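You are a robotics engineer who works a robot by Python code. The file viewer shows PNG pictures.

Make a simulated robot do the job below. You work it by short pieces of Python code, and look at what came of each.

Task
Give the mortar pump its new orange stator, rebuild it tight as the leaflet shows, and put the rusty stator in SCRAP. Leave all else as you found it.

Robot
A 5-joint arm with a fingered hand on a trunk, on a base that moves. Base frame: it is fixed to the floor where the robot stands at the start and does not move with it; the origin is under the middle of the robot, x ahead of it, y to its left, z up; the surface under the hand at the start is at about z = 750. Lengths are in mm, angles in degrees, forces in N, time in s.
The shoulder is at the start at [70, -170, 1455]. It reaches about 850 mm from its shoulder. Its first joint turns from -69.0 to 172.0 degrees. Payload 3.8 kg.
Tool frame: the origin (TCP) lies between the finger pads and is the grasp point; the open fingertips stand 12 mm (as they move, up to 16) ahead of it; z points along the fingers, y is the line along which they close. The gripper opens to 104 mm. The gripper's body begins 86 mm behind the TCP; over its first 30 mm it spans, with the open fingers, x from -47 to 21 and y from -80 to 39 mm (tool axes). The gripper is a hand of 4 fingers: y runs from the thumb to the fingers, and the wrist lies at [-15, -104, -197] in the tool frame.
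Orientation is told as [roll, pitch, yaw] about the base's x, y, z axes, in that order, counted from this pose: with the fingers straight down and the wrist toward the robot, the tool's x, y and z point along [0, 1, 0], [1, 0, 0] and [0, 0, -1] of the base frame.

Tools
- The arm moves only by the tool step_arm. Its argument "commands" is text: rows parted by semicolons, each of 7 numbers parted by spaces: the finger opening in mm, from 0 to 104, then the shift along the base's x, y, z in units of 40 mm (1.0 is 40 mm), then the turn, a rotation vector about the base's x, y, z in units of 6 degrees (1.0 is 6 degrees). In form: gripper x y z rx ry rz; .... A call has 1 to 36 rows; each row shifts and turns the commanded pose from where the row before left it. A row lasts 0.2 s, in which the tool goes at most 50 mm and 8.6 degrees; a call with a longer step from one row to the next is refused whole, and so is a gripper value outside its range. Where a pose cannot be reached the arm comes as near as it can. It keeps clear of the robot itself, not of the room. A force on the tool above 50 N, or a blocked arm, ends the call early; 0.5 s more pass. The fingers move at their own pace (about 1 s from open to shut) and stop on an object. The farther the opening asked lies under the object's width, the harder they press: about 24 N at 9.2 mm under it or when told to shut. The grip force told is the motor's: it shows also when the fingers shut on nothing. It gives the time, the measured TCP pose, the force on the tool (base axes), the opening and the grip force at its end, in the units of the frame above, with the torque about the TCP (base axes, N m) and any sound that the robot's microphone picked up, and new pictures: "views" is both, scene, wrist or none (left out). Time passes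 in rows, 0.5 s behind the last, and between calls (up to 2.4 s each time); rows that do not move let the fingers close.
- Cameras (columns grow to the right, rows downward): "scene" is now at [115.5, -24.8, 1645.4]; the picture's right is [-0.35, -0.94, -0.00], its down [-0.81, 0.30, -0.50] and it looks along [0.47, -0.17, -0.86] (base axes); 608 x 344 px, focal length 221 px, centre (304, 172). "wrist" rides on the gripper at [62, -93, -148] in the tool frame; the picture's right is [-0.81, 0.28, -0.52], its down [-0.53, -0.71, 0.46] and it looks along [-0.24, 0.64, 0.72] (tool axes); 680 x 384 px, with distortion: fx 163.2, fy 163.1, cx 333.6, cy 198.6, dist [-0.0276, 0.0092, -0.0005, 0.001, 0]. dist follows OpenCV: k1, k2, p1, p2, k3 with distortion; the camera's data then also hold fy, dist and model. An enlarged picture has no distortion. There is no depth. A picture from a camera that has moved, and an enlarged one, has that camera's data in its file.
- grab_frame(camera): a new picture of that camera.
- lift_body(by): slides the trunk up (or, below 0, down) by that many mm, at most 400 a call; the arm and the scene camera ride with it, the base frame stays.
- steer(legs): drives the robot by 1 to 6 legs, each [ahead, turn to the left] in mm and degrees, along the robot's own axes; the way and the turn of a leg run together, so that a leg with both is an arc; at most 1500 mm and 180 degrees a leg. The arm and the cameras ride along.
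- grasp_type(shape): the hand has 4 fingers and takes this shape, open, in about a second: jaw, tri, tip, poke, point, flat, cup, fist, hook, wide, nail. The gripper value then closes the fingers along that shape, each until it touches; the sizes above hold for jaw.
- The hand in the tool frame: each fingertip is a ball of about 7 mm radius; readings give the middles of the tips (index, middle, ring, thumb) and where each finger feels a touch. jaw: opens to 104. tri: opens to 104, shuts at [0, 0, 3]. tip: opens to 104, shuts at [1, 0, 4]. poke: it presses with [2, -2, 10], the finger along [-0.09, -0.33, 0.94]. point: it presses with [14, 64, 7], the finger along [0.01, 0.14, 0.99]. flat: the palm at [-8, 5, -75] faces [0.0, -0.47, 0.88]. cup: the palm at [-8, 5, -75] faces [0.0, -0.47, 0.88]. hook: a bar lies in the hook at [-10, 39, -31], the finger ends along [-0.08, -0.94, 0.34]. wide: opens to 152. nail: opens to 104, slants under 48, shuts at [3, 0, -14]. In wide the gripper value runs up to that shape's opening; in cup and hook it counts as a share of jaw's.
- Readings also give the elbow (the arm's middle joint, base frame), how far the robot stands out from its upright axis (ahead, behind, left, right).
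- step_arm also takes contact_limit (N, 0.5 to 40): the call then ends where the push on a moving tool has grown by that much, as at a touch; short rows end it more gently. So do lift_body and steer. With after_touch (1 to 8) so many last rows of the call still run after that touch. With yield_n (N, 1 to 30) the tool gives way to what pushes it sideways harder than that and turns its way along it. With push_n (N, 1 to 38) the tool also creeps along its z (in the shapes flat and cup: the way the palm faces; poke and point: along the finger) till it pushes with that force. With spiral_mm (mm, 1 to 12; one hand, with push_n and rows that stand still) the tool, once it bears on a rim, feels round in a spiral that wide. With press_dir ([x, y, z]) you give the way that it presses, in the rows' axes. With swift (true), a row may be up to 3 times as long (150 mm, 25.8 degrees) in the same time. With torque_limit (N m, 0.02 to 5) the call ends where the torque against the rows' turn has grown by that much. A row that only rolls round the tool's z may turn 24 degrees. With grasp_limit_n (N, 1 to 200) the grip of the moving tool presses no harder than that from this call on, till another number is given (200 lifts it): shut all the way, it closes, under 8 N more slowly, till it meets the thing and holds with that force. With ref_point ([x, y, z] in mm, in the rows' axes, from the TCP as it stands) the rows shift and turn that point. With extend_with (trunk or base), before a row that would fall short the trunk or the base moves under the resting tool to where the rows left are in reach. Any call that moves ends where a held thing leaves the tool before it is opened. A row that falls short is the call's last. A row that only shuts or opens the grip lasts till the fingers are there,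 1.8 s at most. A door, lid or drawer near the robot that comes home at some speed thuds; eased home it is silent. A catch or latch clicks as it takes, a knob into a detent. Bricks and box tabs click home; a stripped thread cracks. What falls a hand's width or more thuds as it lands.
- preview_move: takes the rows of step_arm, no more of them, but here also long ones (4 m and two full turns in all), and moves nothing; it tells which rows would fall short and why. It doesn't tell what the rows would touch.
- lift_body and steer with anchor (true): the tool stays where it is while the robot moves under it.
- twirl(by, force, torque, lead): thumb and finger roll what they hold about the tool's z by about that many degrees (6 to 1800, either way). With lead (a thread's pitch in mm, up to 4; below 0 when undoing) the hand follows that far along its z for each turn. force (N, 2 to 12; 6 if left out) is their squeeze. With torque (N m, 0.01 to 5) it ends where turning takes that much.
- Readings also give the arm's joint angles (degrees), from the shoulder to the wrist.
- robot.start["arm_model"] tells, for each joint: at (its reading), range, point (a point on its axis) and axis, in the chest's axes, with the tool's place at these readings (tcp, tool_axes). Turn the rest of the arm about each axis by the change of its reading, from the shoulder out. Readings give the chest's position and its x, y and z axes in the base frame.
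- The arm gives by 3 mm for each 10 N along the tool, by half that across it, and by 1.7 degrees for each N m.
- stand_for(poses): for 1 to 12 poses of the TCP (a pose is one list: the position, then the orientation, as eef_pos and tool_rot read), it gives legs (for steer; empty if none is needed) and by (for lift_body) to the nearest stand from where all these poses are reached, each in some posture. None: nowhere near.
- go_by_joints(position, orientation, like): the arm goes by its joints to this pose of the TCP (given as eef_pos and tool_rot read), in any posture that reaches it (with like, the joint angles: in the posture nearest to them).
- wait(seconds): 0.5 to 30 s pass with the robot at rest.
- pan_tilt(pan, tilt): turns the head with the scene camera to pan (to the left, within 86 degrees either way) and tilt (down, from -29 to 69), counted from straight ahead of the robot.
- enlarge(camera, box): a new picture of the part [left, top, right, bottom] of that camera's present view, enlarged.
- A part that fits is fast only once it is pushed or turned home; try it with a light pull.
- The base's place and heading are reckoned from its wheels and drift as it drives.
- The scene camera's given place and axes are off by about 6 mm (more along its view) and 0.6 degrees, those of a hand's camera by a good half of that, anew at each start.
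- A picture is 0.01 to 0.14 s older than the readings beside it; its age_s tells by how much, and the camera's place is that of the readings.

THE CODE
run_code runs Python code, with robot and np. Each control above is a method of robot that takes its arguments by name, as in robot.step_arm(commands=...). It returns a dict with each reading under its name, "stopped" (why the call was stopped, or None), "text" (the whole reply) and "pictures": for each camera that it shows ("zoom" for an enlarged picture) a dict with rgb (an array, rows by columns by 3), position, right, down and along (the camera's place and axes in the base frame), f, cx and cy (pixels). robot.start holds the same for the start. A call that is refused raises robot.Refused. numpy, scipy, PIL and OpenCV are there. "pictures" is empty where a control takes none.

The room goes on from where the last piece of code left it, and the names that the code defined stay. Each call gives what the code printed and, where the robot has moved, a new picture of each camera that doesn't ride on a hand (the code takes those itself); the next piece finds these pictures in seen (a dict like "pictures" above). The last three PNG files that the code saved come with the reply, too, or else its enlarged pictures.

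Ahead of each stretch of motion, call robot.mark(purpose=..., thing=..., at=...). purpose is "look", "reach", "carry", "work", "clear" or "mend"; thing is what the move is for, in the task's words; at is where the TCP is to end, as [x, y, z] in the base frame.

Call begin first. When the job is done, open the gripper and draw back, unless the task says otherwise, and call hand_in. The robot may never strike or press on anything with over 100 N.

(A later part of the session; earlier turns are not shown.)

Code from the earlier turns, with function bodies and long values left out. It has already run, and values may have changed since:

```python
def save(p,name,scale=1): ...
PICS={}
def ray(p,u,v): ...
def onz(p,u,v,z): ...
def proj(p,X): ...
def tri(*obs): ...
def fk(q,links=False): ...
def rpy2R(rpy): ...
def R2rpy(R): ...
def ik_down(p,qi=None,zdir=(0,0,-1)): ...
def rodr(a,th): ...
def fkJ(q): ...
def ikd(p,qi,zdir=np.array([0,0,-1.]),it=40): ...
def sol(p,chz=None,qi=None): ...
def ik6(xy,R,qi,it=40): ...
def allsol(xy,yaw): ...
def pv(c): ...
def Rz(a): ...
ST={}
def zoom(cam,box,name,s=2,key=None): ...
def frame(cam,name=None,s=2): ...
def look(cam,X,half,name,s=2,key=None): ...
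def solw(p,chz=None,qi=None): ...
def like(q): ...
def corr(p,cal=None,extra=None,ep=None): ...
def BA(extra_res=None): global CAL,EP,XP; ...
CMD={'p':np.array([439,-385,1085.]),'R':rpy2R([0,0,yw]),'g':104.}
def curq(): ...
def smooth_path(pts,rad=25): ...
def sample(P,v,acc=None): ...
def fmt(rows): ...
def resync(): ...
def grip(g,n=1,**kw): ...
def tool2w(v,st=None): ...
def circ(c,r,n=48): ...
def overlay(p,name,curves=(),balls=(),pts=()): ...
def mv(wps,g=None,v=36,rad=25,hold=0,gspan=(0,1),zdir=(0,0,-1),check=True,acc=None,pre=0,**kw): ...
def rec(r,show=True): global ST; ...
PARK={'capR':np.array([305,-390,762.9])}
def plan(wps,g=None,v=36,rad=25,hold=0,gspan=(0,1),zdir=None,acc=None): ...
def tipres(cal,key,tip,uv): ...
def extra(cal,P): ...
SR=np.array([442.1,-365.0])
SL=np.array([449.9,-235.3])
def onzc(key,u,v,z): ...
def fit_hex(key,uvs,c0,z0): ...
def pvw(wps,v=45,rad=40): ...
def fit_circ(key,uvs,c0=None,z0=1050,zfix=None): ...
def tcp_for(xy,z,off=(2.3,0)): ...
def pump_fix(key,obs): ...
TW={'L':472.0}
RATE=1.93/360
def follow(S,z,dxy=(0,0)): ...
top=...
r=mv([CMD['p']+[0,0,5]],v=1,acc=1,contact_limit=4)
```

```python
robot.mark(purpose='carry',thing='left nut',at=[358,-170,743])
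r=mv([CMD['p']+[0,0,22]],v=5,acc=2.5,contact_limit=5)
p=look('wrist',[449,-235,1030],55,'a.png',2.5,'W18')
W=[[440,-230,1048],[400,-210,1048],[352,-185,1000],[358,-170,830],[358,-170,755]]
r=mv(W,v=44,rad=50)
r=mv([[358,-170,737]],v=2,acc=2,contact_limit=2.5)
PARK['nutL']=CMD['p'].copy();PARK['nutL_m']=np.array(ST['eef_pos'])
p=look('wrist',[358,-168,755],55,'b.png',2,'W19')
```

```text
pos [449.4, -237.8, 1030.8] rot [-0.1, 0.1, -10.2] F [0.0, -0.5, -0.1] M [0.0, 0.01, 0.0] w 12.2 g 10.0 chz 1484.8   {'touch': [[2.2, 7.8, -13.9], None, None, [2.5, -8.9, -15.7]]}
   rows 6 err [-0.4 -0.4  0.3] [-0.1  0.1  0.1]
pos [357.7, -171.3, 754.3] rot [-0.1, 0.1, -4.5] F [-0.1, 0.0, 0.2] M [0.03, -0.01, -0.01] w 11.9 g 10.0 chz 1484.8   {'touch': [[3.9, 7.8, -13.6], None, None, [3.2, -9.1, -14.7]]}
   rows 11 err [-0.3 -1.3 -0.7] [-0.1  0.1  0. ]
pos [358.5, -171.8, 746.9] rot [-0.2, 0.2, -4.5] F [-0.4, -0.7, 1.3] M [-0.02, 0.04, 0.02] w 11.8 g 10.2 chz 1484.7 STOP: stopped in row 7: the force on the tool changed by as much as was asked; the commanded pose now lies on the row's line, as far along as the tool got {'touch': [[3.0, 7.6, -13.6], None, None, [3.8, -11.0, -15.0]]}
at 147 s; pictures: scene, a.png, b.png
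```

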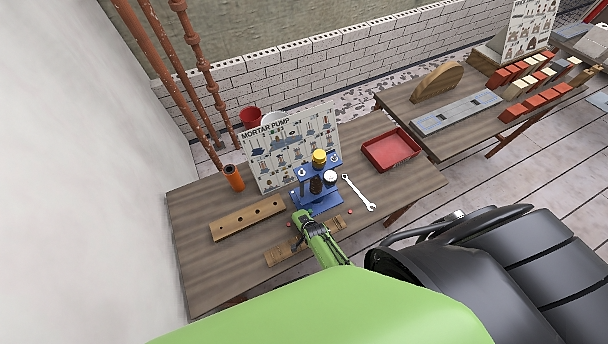

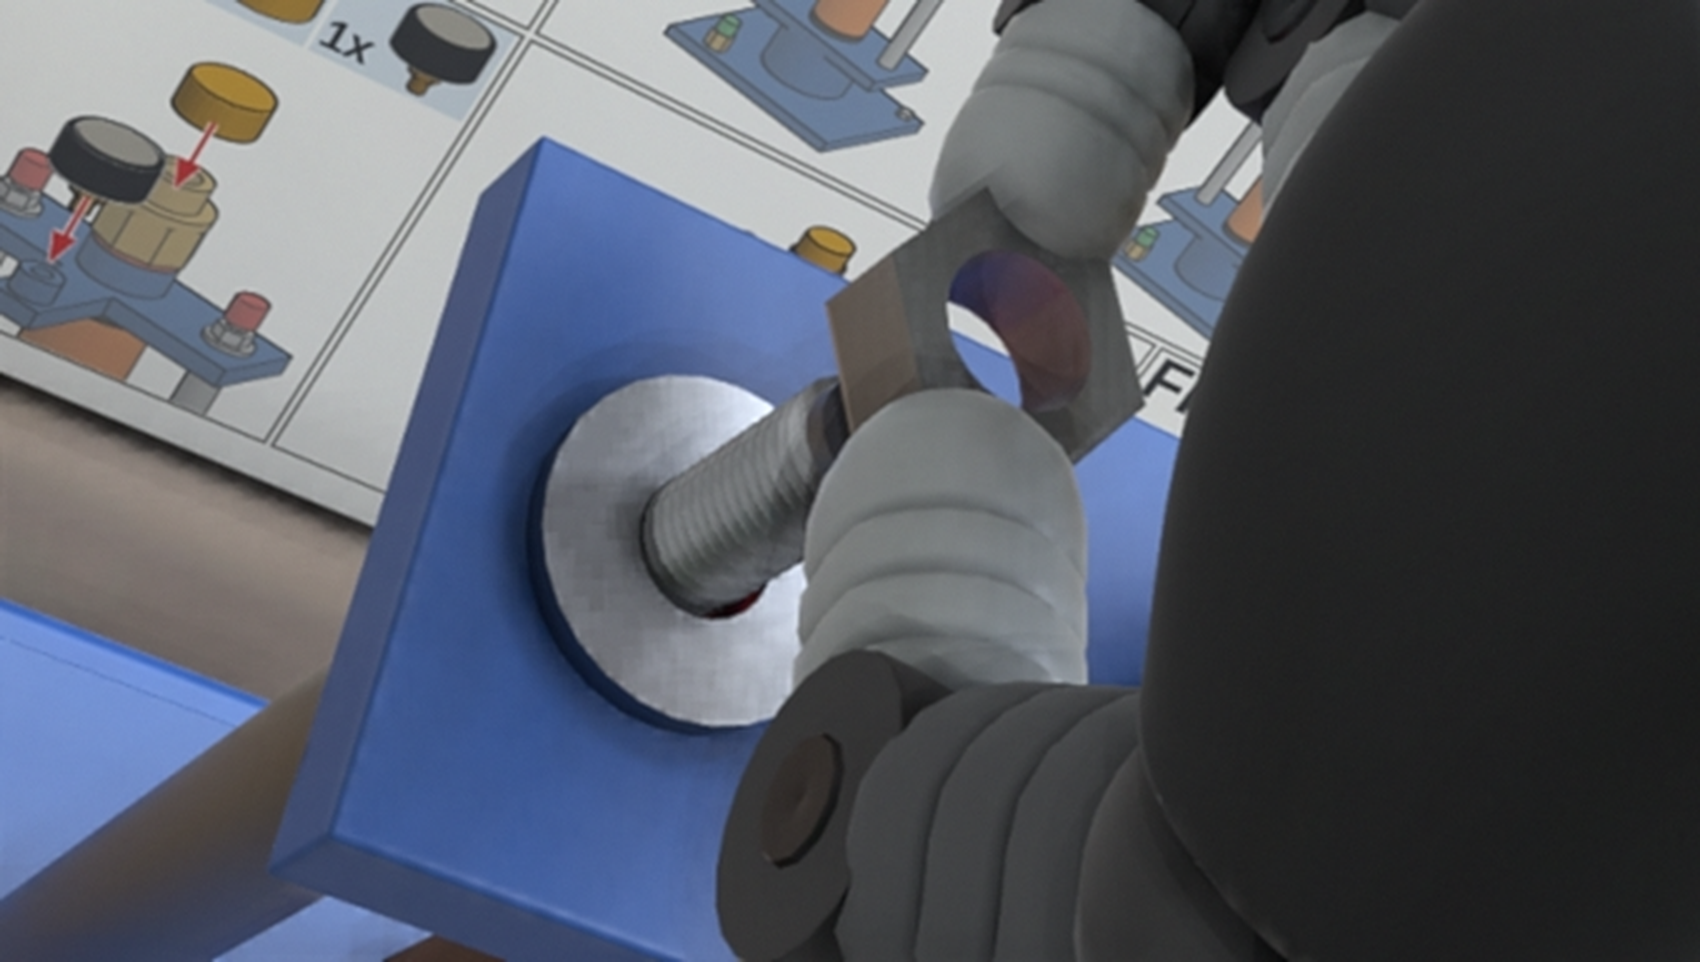

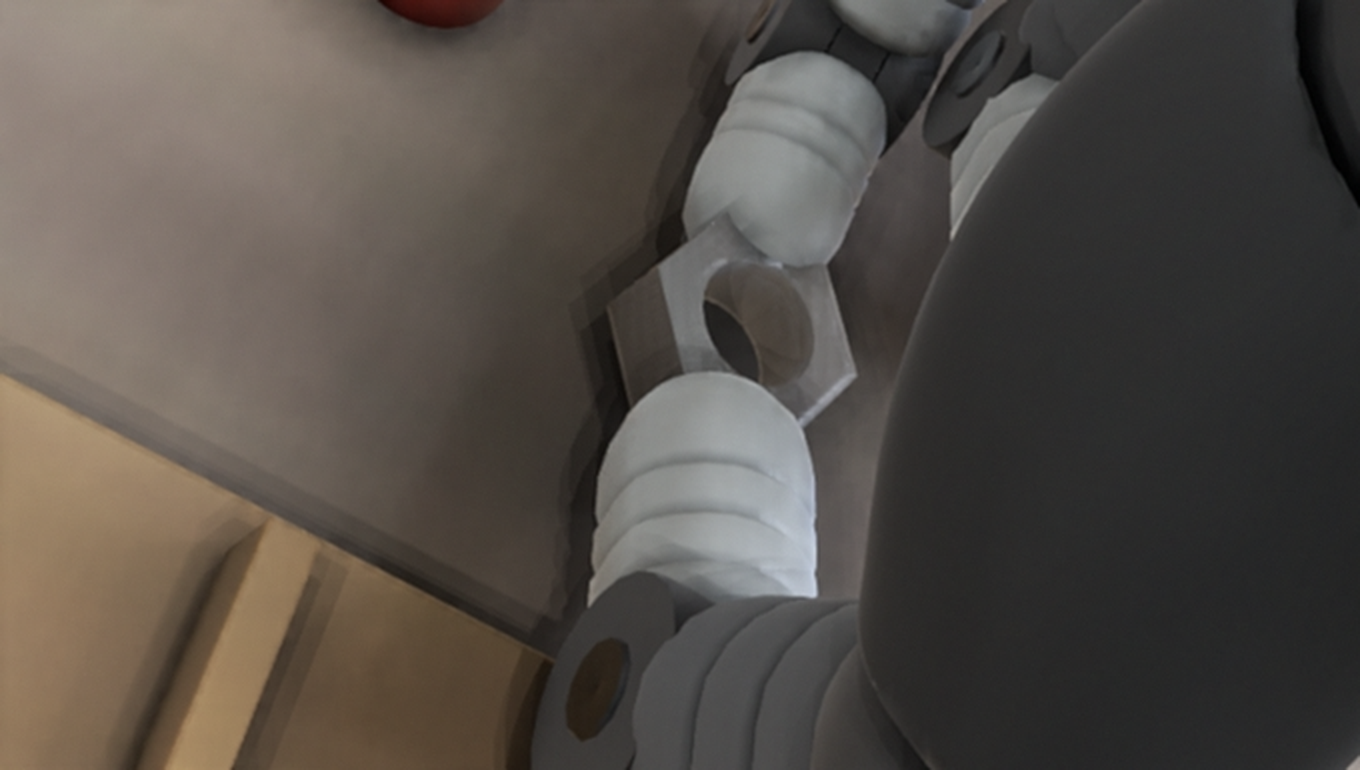

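```python
robot.mark(purpose='carry',thing='left nut',at=[380,-164,743])
r=mv([[360,-169,752],[380,-164,751]],v=12,rad=4,contact_limit=4)
r=mv([[380,-164,737]],v=2,acc=2,contact_limit=2.5)
PARK['nutL']=CMD['p'].copy();PARK['nutL_m']=np.array(ST['eef_pos'])
p=look('wrist',[380,-163,755],70,'b.png',2,'W19')
```

```text
pos [380.3, -165.3, 750.9] rot [0.0, 0.1, -3.4] F [-0.4, -0.8, -1.0] M [-0.02, 0.03, 0.01] w 11.8 g 10.0 chz 1484.8   {'touch': [[4.6, 8.4, -13.7], None, None, [3.9, -9.4, -15.3]]}
   rows 5 err [ 0.3 -1.3 -0.1] [ 0.   0.1 -0.1]
pos [379.8, -165.5, 743.1] rot [0.0, 0.1, -3.4] F [0.3, -0.2, 1.5] M [0.03, -0.06, -0.03] w 12.1 g 9.3 chz 1484.8 STOP: stopped in row 6: the force on the tool changed by as much as was asked; the commanded pose now lies on the row's line, as far along as the tool got {'touch': [[3.8, 9.6, -14.8], None, None, [3.9, -8.4, -14.8]]}
at 150 s; pictures: scene, b.png
```

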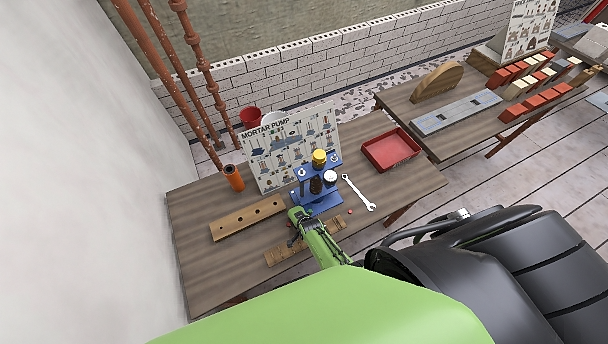

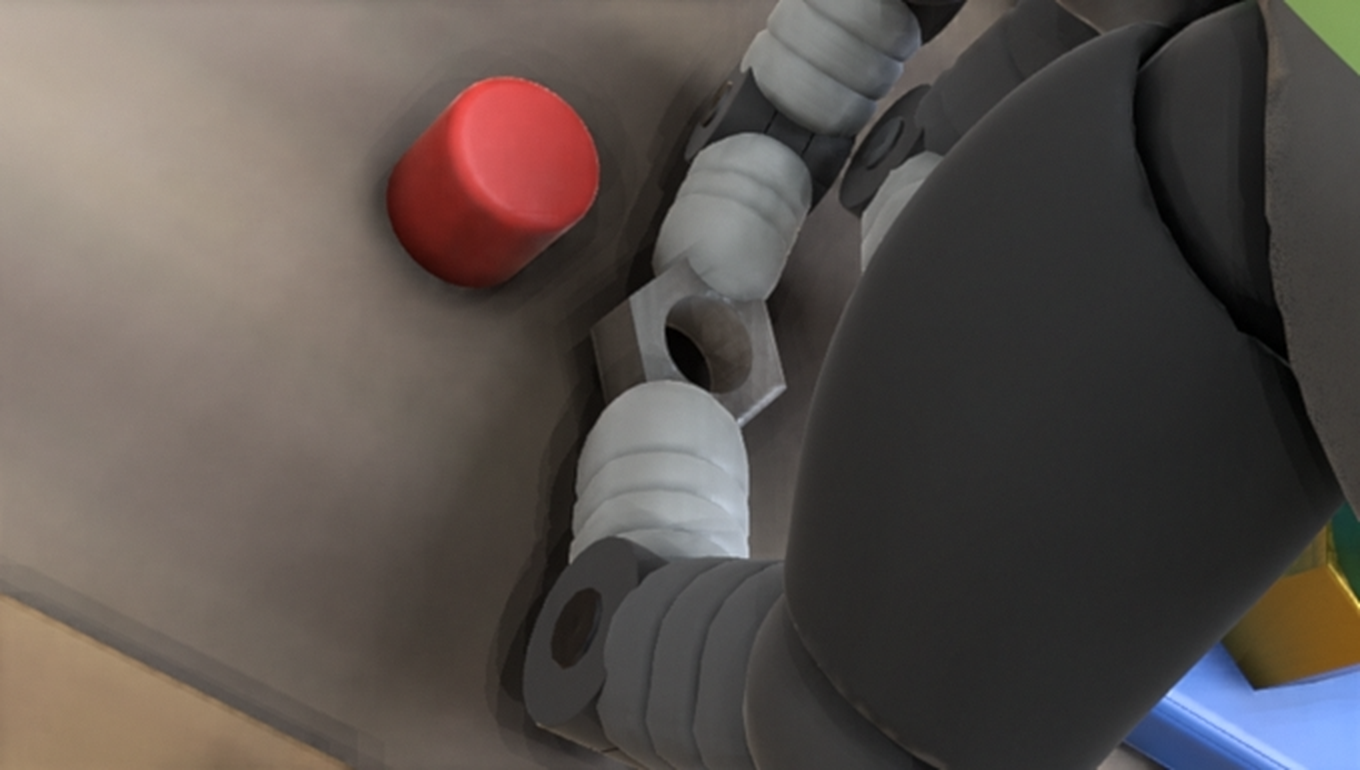

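```python
robot.mark(purpose='clear',thing='left nut',at=[380,-164,780])
grip(28,2)
p=look('wrist',[380,-163,755],55,'a.png',2,'W20')
robot.mark(purpose='reach',thing='left washer',at=list(map(float,tcp_for(SL,997))))
W=[[378,-164,790],[352,-178,860],[352,-185,1010],[405,-215,1052],tcp_for(SL,1050),tcp_for(SL,1004)]
r=mv(W,g=35,v=44,rad=40,gspan=(0.3,0.6))
r=mv([tcp_for(SL,993)],v=2,acc=2,contact_limit=2.5)
p=look('wrist',[449,-235,1010],55,'b.png',2.5,'W21');print(ST['fingertips'])
```

```text
pos [379.7, -165.7, 742.8] rot [0.0, 0.1, -3.4] F [-1.2, 0.3, 0.6] M [0.03, 0.01, -0.04] w 26.5 g 0.1 chz 1484.8   {'mean force': [0.13, 0.09, 1.18], 'touch': [[6.2, 15.3, -7.9], None, None, None]}
   tips [[2.4, 19.2, -14.2], [-8.9, -3.9, -48.6], [-25.0, -7.6, -57.4], [2.0, -19.8, -15.1]]
pos [450.2, -239.0, 1003.2] rot [0.0, 0.1, -10.2] F [0.0, 0.7, 0.0] M [-0.02, 0.0, 0.01] w 34.7 g 0.0 chz 1484.8   
   rows 12 err [ 0.7 -1.4 -0.8] [-0.   0.1  0.1]
pos [449.4, -239.2, 996.7] rot [-0.1, 0.0, -10.2] F [-0.2, 0.2, 2.0] M [-0.01, -0.03, -0.01] w 35.1 g 0.1 chz 1484.8 STOP: stopped in row 6: the force on the tool changed by as much as was asked; the commanded pose now lies on the row's line, as far along as the tool got {'touch': [[5.1, 20.2, -6.9], None, None, None]}
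[[1.9, 24.0, -14.0], [-9.1, -3.4, -46.3], [-25.4, -7.2, -55.4], [0.7, -26.4, -15.1]]
at 157 s; pictures: scene, a.png, b.png
```

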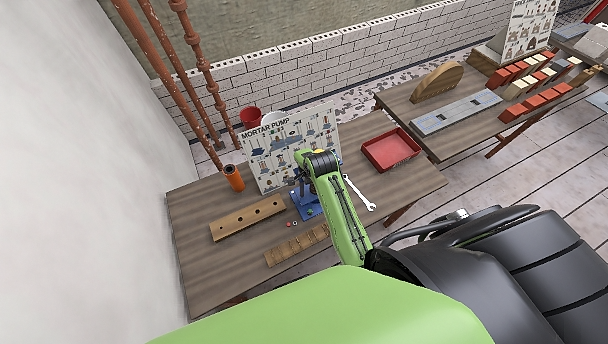

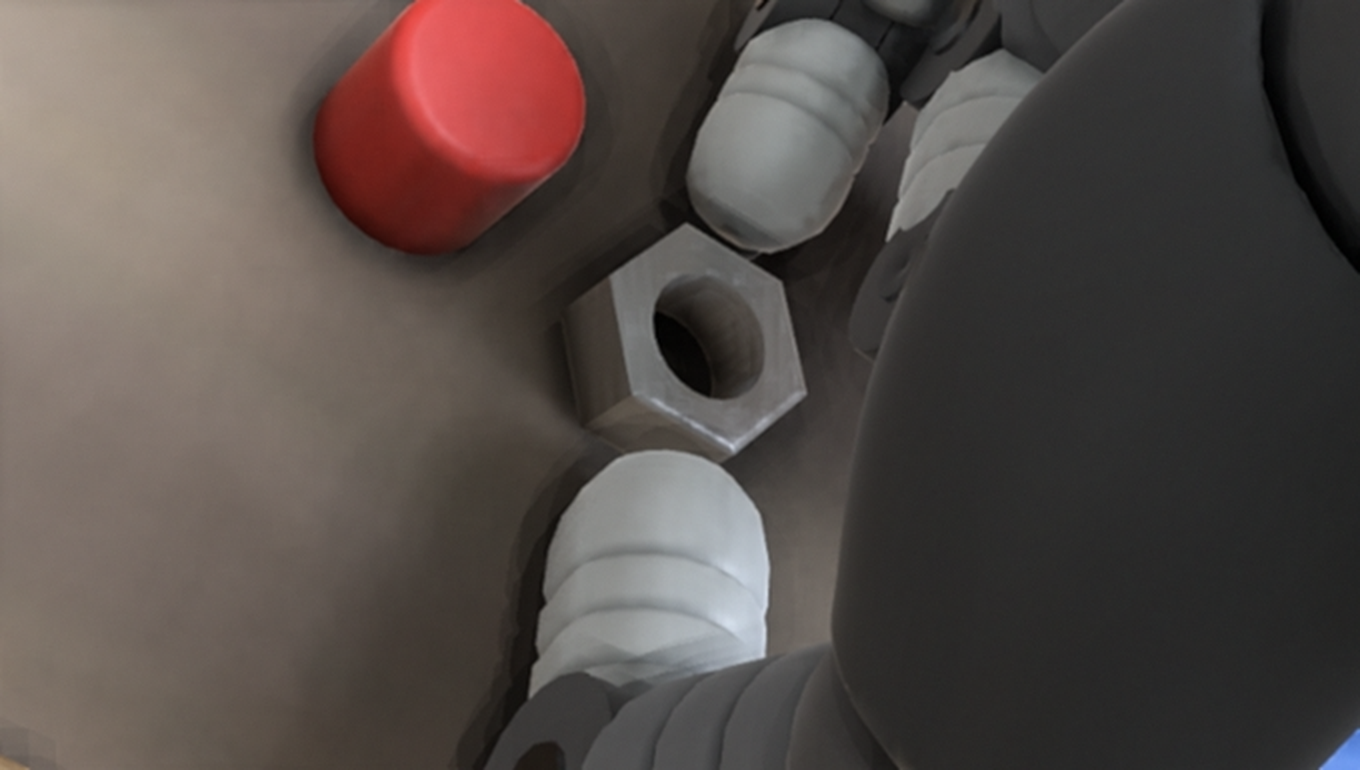

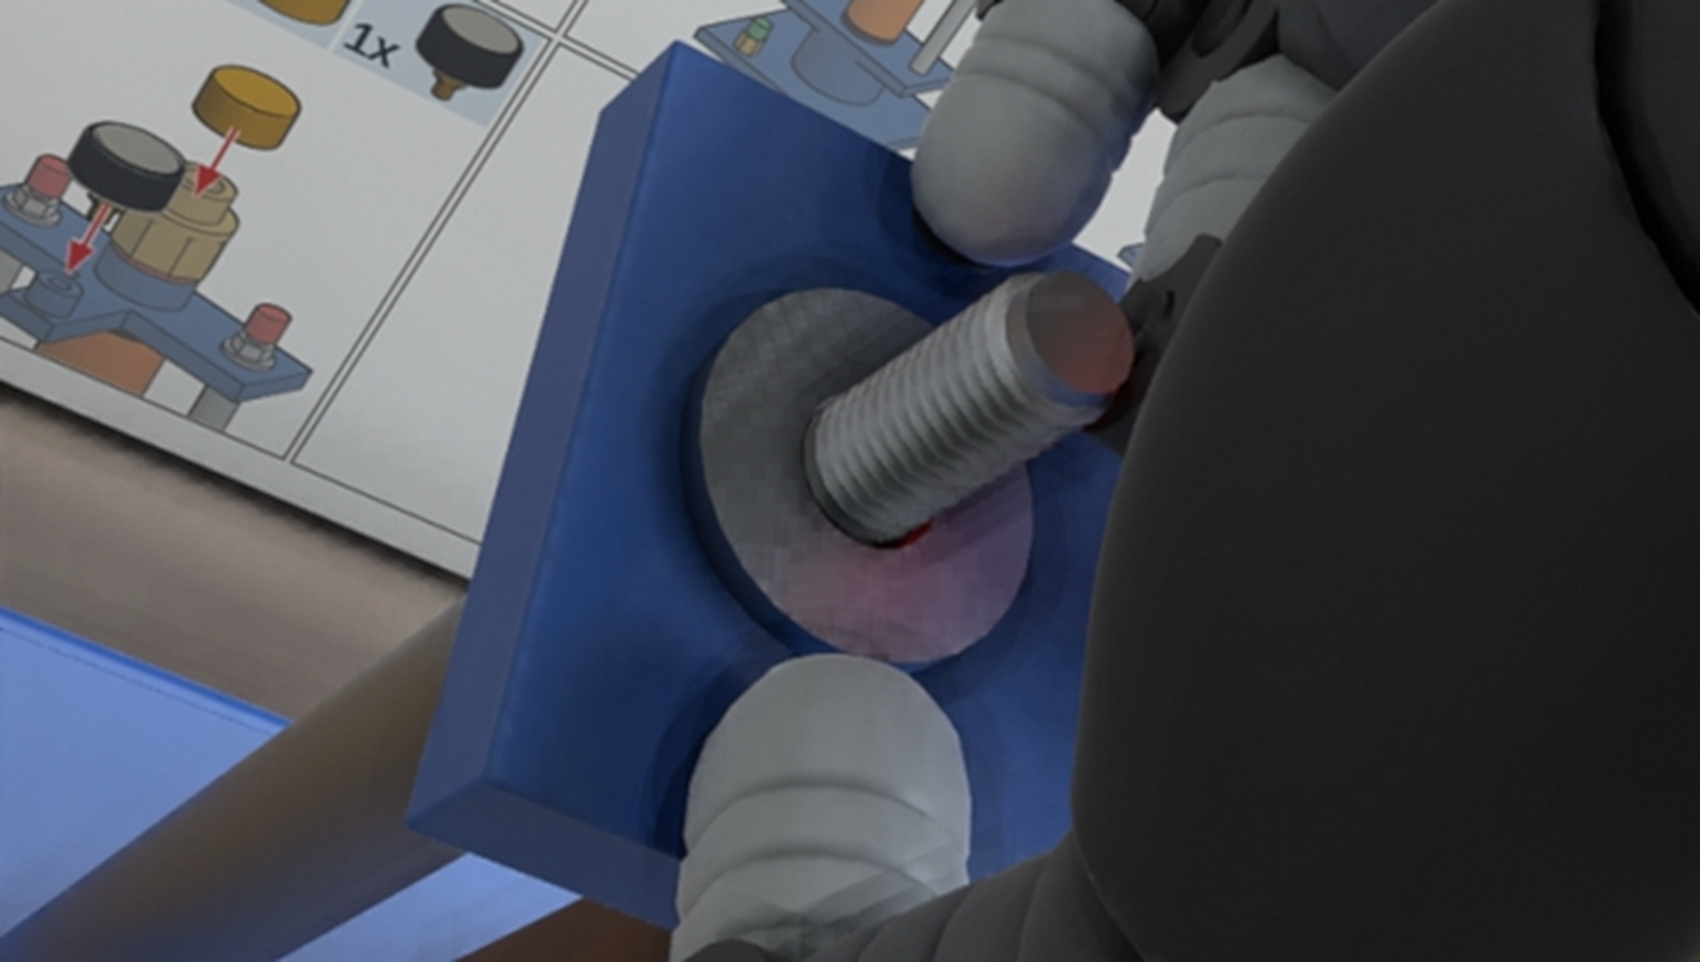

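```python
def pushrows(g,n,**kw):
    z0=ST['eef_pos'][2]
    r=rec(robot.step_arm(commands=fmt([[g,0,0,0,0,0,0]]*n),**kw));CMD['g']=g;print('   tips',r['fingertips']);return r
r=pushrows(35,3,push_n=3)
r=pushrows(0,4,push_n=3,grasp_limit_n=5);print(r['text'])
p=look('wrist',[449,-235,1010],55,'a.png',2.5,'W22')
```

```text
pos [449.4, -238.6, 998.3] rot [0.0, 0.0, -10.3] F [0.6, 0.0, 3.2] M [-0.01, -0.07, -0.03] w 35.2 g 0.1 chz 1484.8   {'mean force': [0.16, 0.44, 2.65], 'touch': [[5.1, 20.5, -5.8], None, None, None]}
   tips [[2.1, 24.8, -13.5], [-9.1, -3.4, -46.3], [-25.4, -7.2, -55.4], [0.7, -26.4, -15.1]]
pos [449.4, -238.4, 997.8] rot [0.0, 0.1, -10.3] F [0.2, -0.5, 2.4] M [-0.02, -0.01, 0.0] w 19.6 g 5.2 chz 1484.8   {'mean force': [0.07, -0.28, 2.8], 'touch': [[4.9, 11.9, -7.6], None, None, [0.0, -12.7, -7.9]]}
   tips [[2.6, 15.9, -14.9], [-8.6, -3.1, -54.9], [-24.9, -6.1, -62.5], [3.0, -19.1, -15.4]]
time_s: 159.4
eef_pos: [449.4, -238.4, 997.8]
tool_rot: [0.0, 0.1, -10.3]
wrist_force: [0.2, -0.5, 2.4]
mean force: [0.07, -0.28, 2.8]
moment: [-0.02, -0.01, 0.0]
width: 19.6
grip_force: 5.2
shape: nail
fingertips: [[2.6, 15.9, -14.9], [-8.6, -3.1, -54.9], [-24.9, -6.1, -62.5], [3.0, -19.1, -15.4]]
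touch: [[4.9, 11.9, -7.6], -, -, [0.0, -12.7, -7.9]]
joint angles: [-0.1, 0.3, 0.0, 106.0, 0.0, -68.8, 0.5]
elbow: [69.0, -186.5, 1147.4]
joints allow a turn about the tool's z of: [0.0, 0.0]
trunk travel left (down, up): [-937.0, 3.0]
robot x, y, heading: [0.4, -2.1, -10.1]
stands out: [544.0, 272.0, 309.0, 309.0]
chest position: [-0.6, -0.3, 1484.8]
chest axes: [[0.9851, -0.1718, 0.0003], [0.1718, 0.9851, 0.0001], [-0.0003, 0.0, 1.0]]
head pan, tilt: [-20.4, 59.9]
at 159 s; pictures: scene, a.png
```

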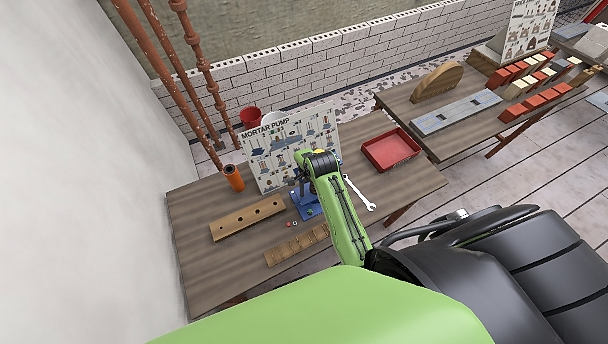

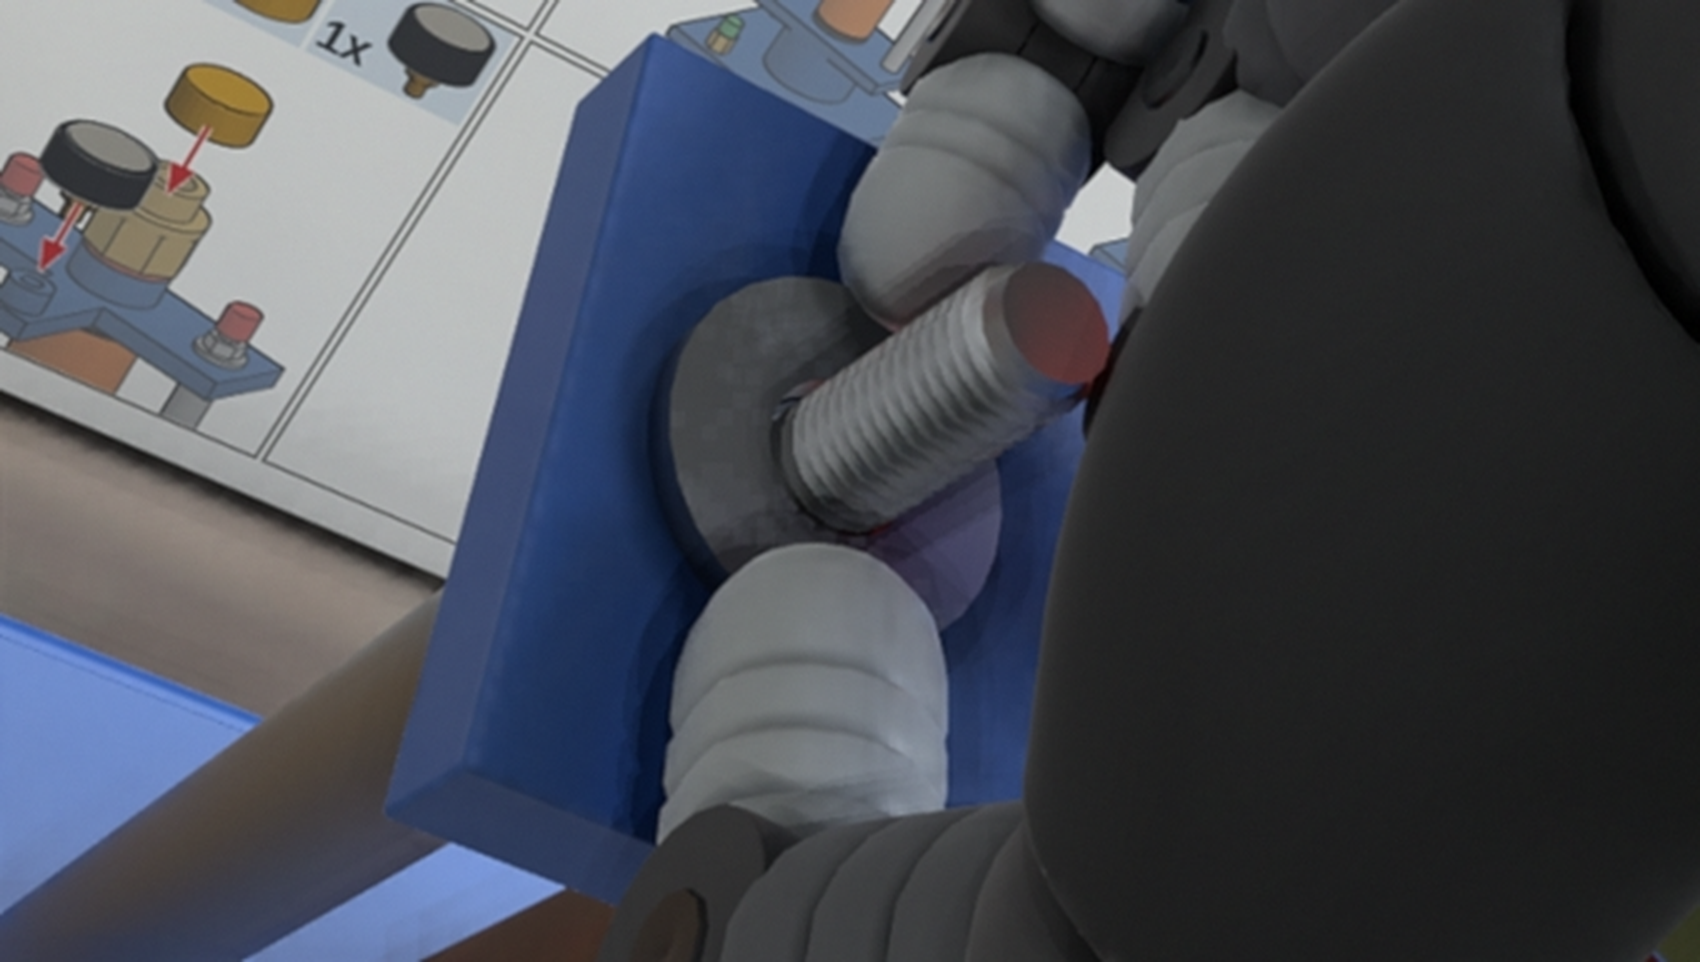

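```python
CMD['p'][2]=ST['eef_pos'][2]-0.6
robot.mark(purpose='carry',thing='left washer',at=[292,-156,748])
r=mv([CMD['p']+[0,0,38]],v=7,acc=3,contact_limit=4)
p=look('wrist',[449,-235,1035],55,'a.png',2.5,'W23')
```

```text
pos [450.3, -239.5, 1033.8] rot [-0.1, 0.1, -10.3] F [-0.2, -0.1, -0.4] M [-0.02, -0.01, 0.0] w 19.2 g 5.0 chz 1484.8   {'touch': [[0.4, 11.5, -7.8], None, None, [-0.2, -12.5, -7.7]]}
   rows 7 err [ 0.8 -1.9 -1.4] [-0.1  0.1  0. ]
at 162 s; pictures: scene, a.png
```

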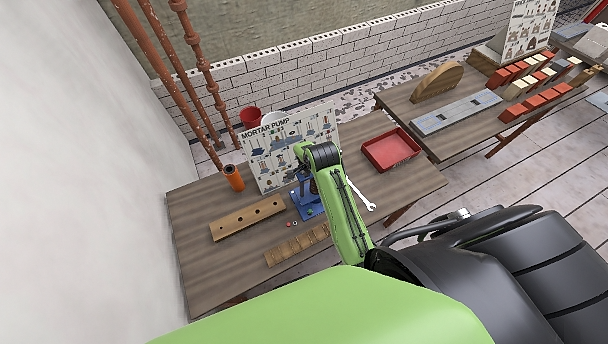

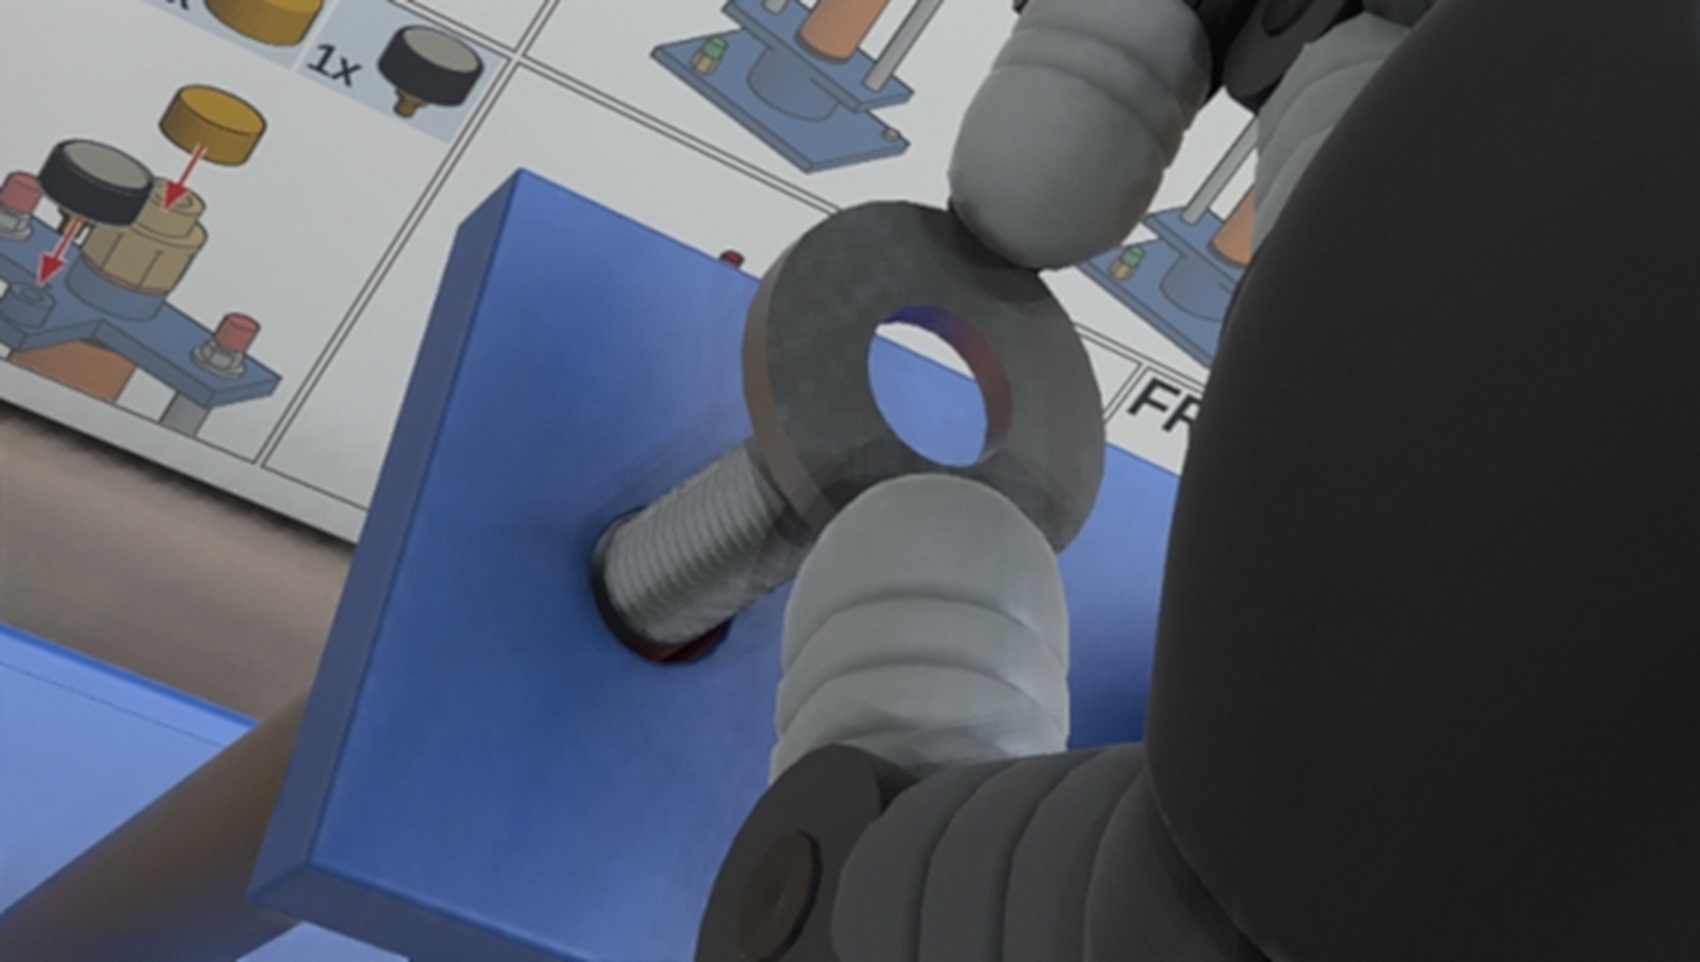

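```python
SBc=corr(PICS['SB'],ep=EP)
RA=[((208,473),(252,665)),((320,437),(372,628)),((492,384),(546,572)),((604,350),(661,537)),((764,301),(825,484)),((853,273),(916,455)),((1004,228),(1070,406)),((1053,212),(1122,389)),((1187,171),(1258,346)),((1236,157),(1308,330))]
RAIL=[(onz(SBc,*a,759)+onz(SBc,*b,759))/2 for a,b in RA]
for i,x in enumerate(RAIL):print(i+1,x)
bayL=(RAIL[3]+RAIL[4])[:2]/2; bayR=(RAIL[5]+RAIL[6])[:2]/2;print(bayL,bayR)
t=tcp_for(bayL,762)
W=[[440,-232,1046],[400,-212,1046],[345,-188,1000],[t[0]+10,t[1]-5,830],t]
r=mv(W,v=40,rad=50)
p=look('wrist',[*bayL,760],70,'b.png',2,'W24')
```

```text
1 [304.2 -23.1 759. ]
2 [302.7 -55.1 759. ]
3 [ 300.4 -103.6  759. ]
4 [ 298.5 -135.8  759. ]
5 [ 296.3 -182.5  759. ]
6 [ 295.1 -208.8  759. ]
7 [ 292.6 -253.8  759. ]
8 [ 292.1 -268.9  759. ]
9 [ 290.  -309.6  759. ]
10 [ 289.1 -324.6  759. ]
[ 297.4 -159.1] [ 293.9 -231.3]
Traceback (most recent call last):
  File "code48", line 9, in <module>
    r=mv(W,v=40,rad=50)
  File "code25", line 9, in mv
    if 'would fall short: row' in t: raise Exception(t)
                                     ^^^^^^^^^^^^^^^^^^
Exception: would fall short: row 5, 6, 7, 8, 9, 10, 11, 12 (row 5: the arm would meet the robot's body; short by 8.0 mm and 0.0 degrees; another posture of the arm reaches the last pose; with extend_with the robot looks for a place from which the rows are in reach)
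fingertips at the last pose, as now bent (base frame): [[315.0, -160.0, 775.0], [294.0, -171.0, 818.0], [290.0, -186.0, 825.0], [280.0, -158.0, 776.0]]
at 162 s; pictures: scene
```

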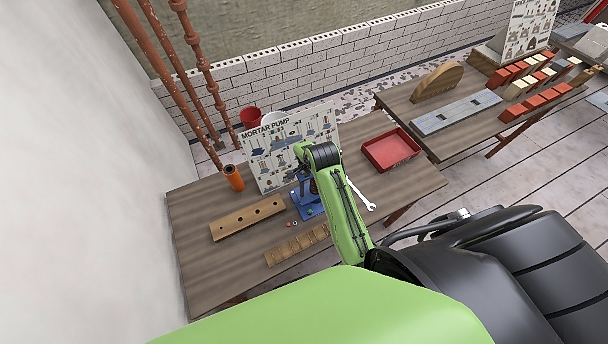

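```python
bay3=(RAIL[7]+RAIL[8])[:2]/2
for b in (bayR,bay3,bayL,(RAIL[4]+RAIL[5])[:2]/2):
    t=tcp_for(b,750)
    for W in ([[440,-232,1046],[400,-212,1046],[352,-190,1000],[352,-190,830],[t[0],t[1],800],t],
              [[440,-232,1046],[400,-212,1046],[352,-200,1010],[320,-225,900],[t[0],t[1],800],t]):
        print(b,pvw(W,40,50))
```

```text
[ 293.9 -231.3] ok
[ 293.9 -231.3] SHORT at [ 341.5 -208.2  973.8] q=[-19.8  -1.4 118.9 -62.1  -2.2] would fall short: row 5, 6, 7, 8, 9, 10, 11, 12 (row 5: the arm would meet the robot's body; short by 9.0 mm and 0.0 degrees; anot
[ 291.  -289.2] ok
[ 291.  -289.2] SHORT at [ 343.5 -206.6  980.9] q=[-19.4  -1.8 120.  -63.7  -2.8] would fall short: row 5, 6, 7, 8 (row 5: the arm would meet the robot's body; short by 3.0 mm and 0.0 degrees; another posture of 
[ 297.4 -159.1] ok
[ 297.4 -159.1] SHORT at [ 340.3 -209.2  969.6] q=[-20.   -1.2 118.2 -61.2  -1.9] would fall short: row 5, 6, 7, 8, 9, 10, 11, 12 (row 5: the arm would meet the robot's body; short by 13.0 mm and 0.0 degrees; ano
[ 295.7 -195.6] ok
[ 295.7 -195.6] SHORT at [ 341.4 -208.3  973.5] q=[-19.8  -1.4 118.9 -62.   -2.2] would fall short: row 5, 6, 7, 8, 9, 10, 11, 12 (row 5: the arm would meet the robot's body; short by 9.0 mm and 0.0 degrees; anot
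at 162 s; pictures: scene
```

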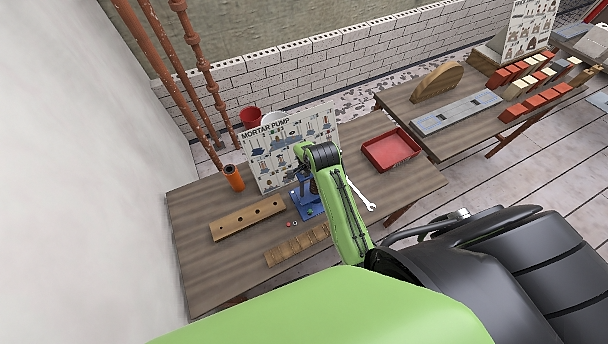

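```python
t=tcp_for(bayL,760)
W=[[440,-232,1046],[400,-212,1046],[354,-190,1000],[354,-190,830],[t[0],t[1],800],t]
r=mv(W,v=40,rad=50)
p=look('wrist',[*bayL,760],70,'a.png',2,'W24')
```

```text
pos [297.9, -162.5, 758.4] rot [0.3, 0.2, -5.4] F [-0.1, -0.7, -0.1] M [0.03, 0.0, -0.02] w 19.2 g 5.3 chz 1485.2   {'touch': [[1.1, 12.1, -8.4], None, None, [0.3, -13.3, -8.0]]}
   rows 12 err [ 0.7 -1.1 -1.6] [ 0.3  0.2 -0.2]
at 164 s; pictures: scene, a.png
```

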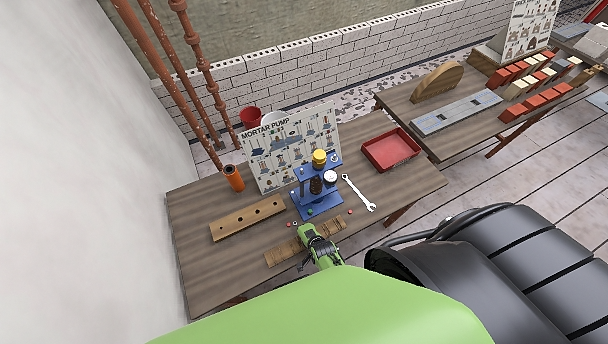

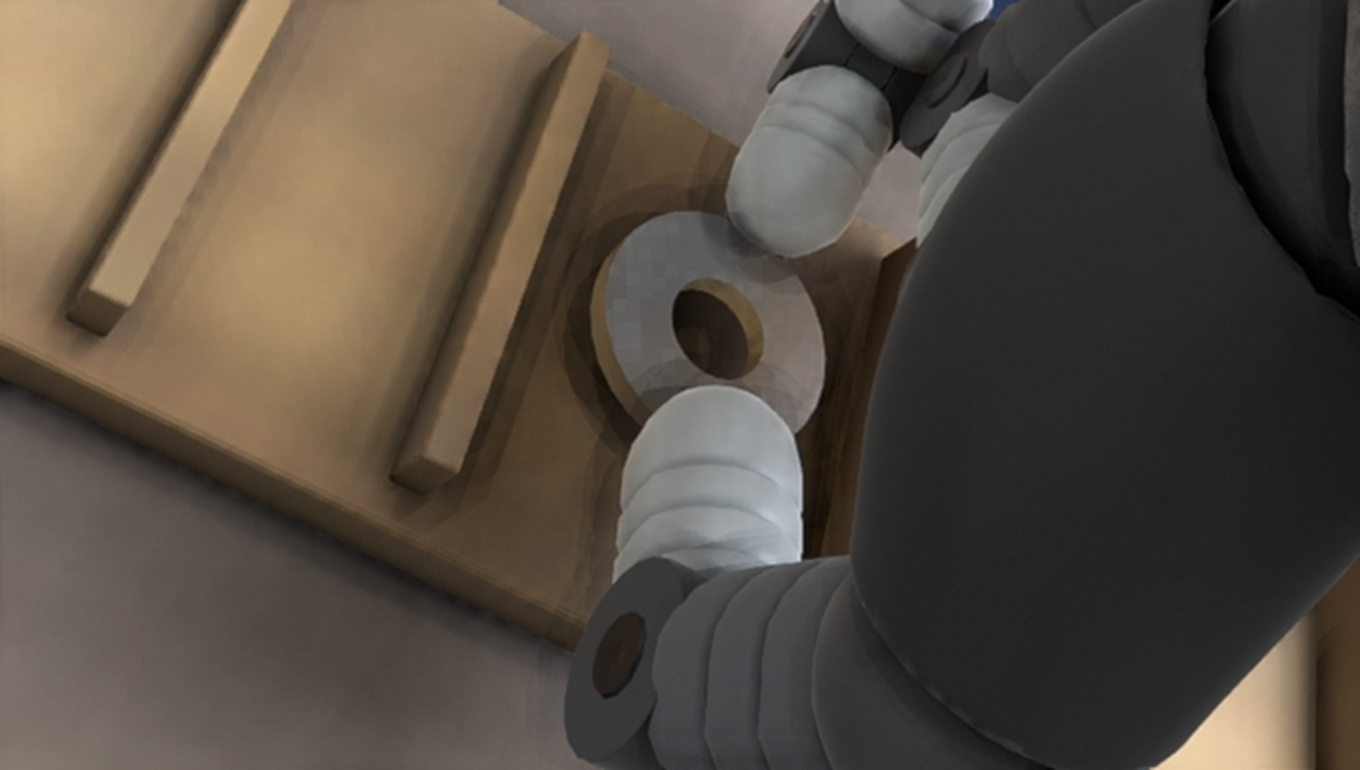

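```python
r=mv([tcp_for(bayL,742)],v=2,acc=2,contact_limit=2.0)
PARK['washL']=CMD['p'].copy();PARK['washL_m']=np.array(ST['eef_pos'])
robot.mark(purpose='clear',thing='left washer',at=[297,-161,790])
grip(35,2)
p=look('wrist',[*bayL,758],55,'a.png',2,'W25')
robot.mark(purpose='reach',thing='right nut',at=list(map(float,tcp_for(SR,1000))))
W=[[297,-161,800],[295,-260,830],[305,-385,900],[335,-400,1050],tcp_for(SR,1055),tcp_for(SR,1022)]
print(pvw(W,44,50))
r=mv(W,g=30,v=44,rad=45,gspan=(0.3,0.6))
p=look('wrist',[*SR,1020],60,'b.png',2.5,'W26');print(ST['fingertips'])
```

```text
pos [298.1, -163.5, 751.5] rot [0.2, 0.2, -5.4] F [0.4, -0.7, 0.3] M [-0.01, 0.01, -0.04] w 19.8 g 4.8 chz 1485.7 STOP: stopped in row 5: the force on the tool changed by as much as was asked; the commanded pose now lies on the row's line, as far along as the tool got {'touch': [[1.0, 12.2, -9.2], None, None, [-0.8, -13.7, -8.0]]}
pos [298.0, -163.4, 751.3] rot [0.2, 0.2, -5.4] F [-0.3, 1.0, -0.9] M [0.02, -0.02, 0.03] w 35.6 g 0.0 chz 1485.8   {'mean force': [0.14, -0.05, 0.41]}
   tips [[1.7, 24.3, -14.2], [-8.8, -4.1, -46.8], [-24.5, -7.1, -54.7], [1.8, -24.9, -15.0]]
SHORT at [ 296.2 -202.8  812.7] q=[-20.7  -0.7  85.7 -27.9  -1. ] would fall short: row 3, 4, 5, 6, 7, 8, 9, 10, 11, 13 (row 3: the arm would meet the robot's body; short by 41.0 mm and 4.0 degree
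Traceback (most recent call last):
  File "code51", line 10, in <module>
    r=mv(W,g=30,v=44,rad=45,gspan=(0.3,0.6))
  File "code25", line 9, in mv
    if 'would fall short: row' in t: raise Exception(t)
                                     ^^^^^^^^^^^^^^^^^^
Exception: would fall short: row 3, 4, 5, 6, 7, 8, 9, 10, 11, 13 (row 3: the arm would meet the robot's body; short by 41.0 mm and 4.0 degrees; another posture of the arm reaches the last pose; with extend_with the robot looks for a place from which the rows are in reach)
fingertips at the last pose, as now bent (base frame): [[462.0, -379.0, 1037.0], [433.0, -373.0, 1070.0], [421.0, -384.0, 1078.0], [422.0, -352.0, 1038.0]]
at 167 s; pictures: scene, a.png
```

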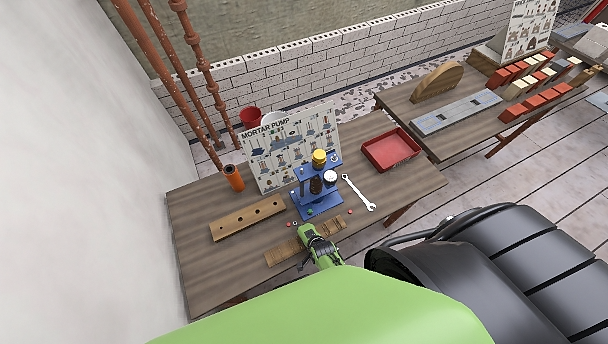

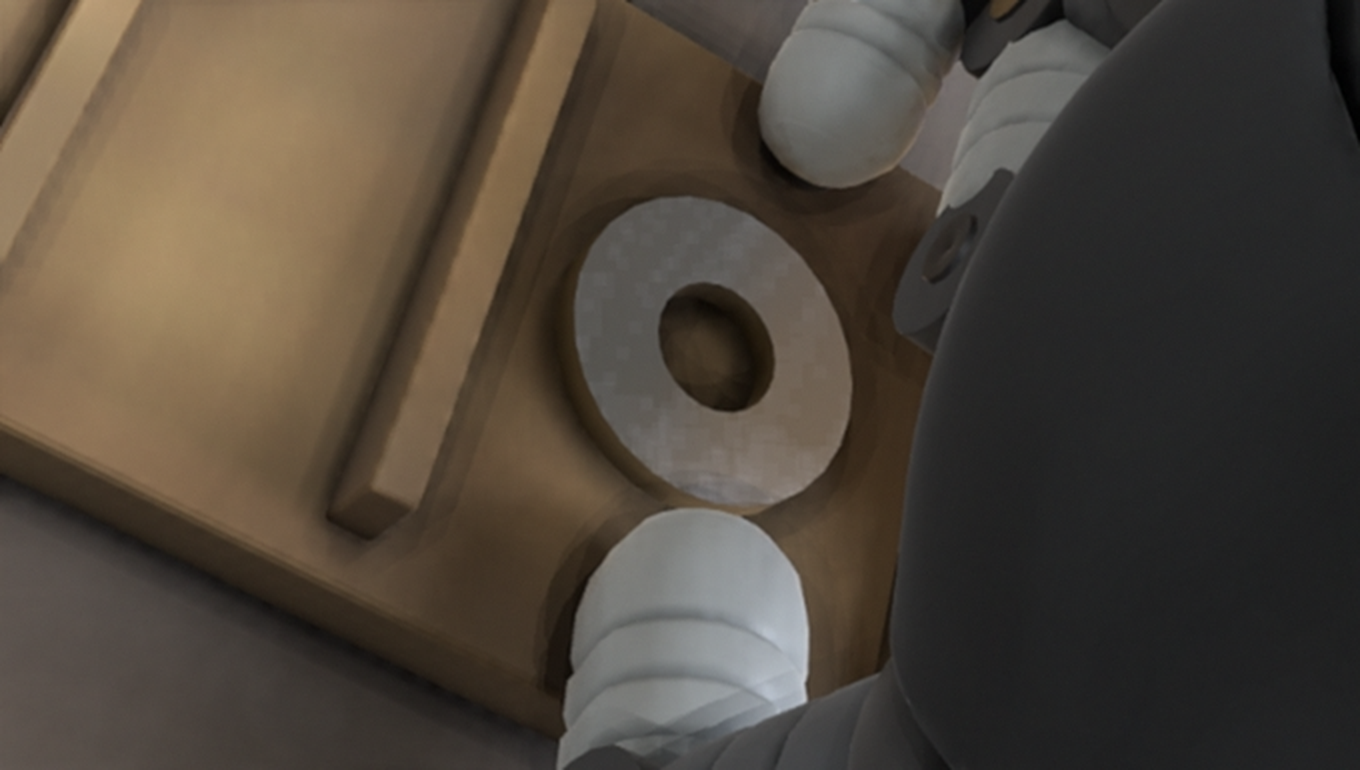

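```python
W=[[299,-161,785],[318,-260,795],[322,-390,880],[340,-405,1050],tcp_for(SR,1055),tcp_for(SR,1022)]
print(pvw(W,44,45))
r=mv(W,g=30,v=44,rad=45,gspan=(0.3,0.6))
p=look('wrist',[*SR,1020],60,'b.png',2.5,'W26');print(ST['fingertips'])
```

```text
ok
pos [440.4, -367.0, 1023.7] rot [0.1, 0.0, -34.7] F [-0.1, 0.6, -0.1] M [-0.02, 0.01, 0.0] w 30.6 g 0.0 chz 1485.8   
   rows 15 err [-0.4 -0.1  1.7] [ 0.1 -0.  -0.1]
[[2.2, 22.4, -13.5], [-8.8, -4.1, -46.8], [-24.5, -7.1, -54.7], [0.9, -22.8, -13.9]]
at 171 s; pictures: scene, b.png
```

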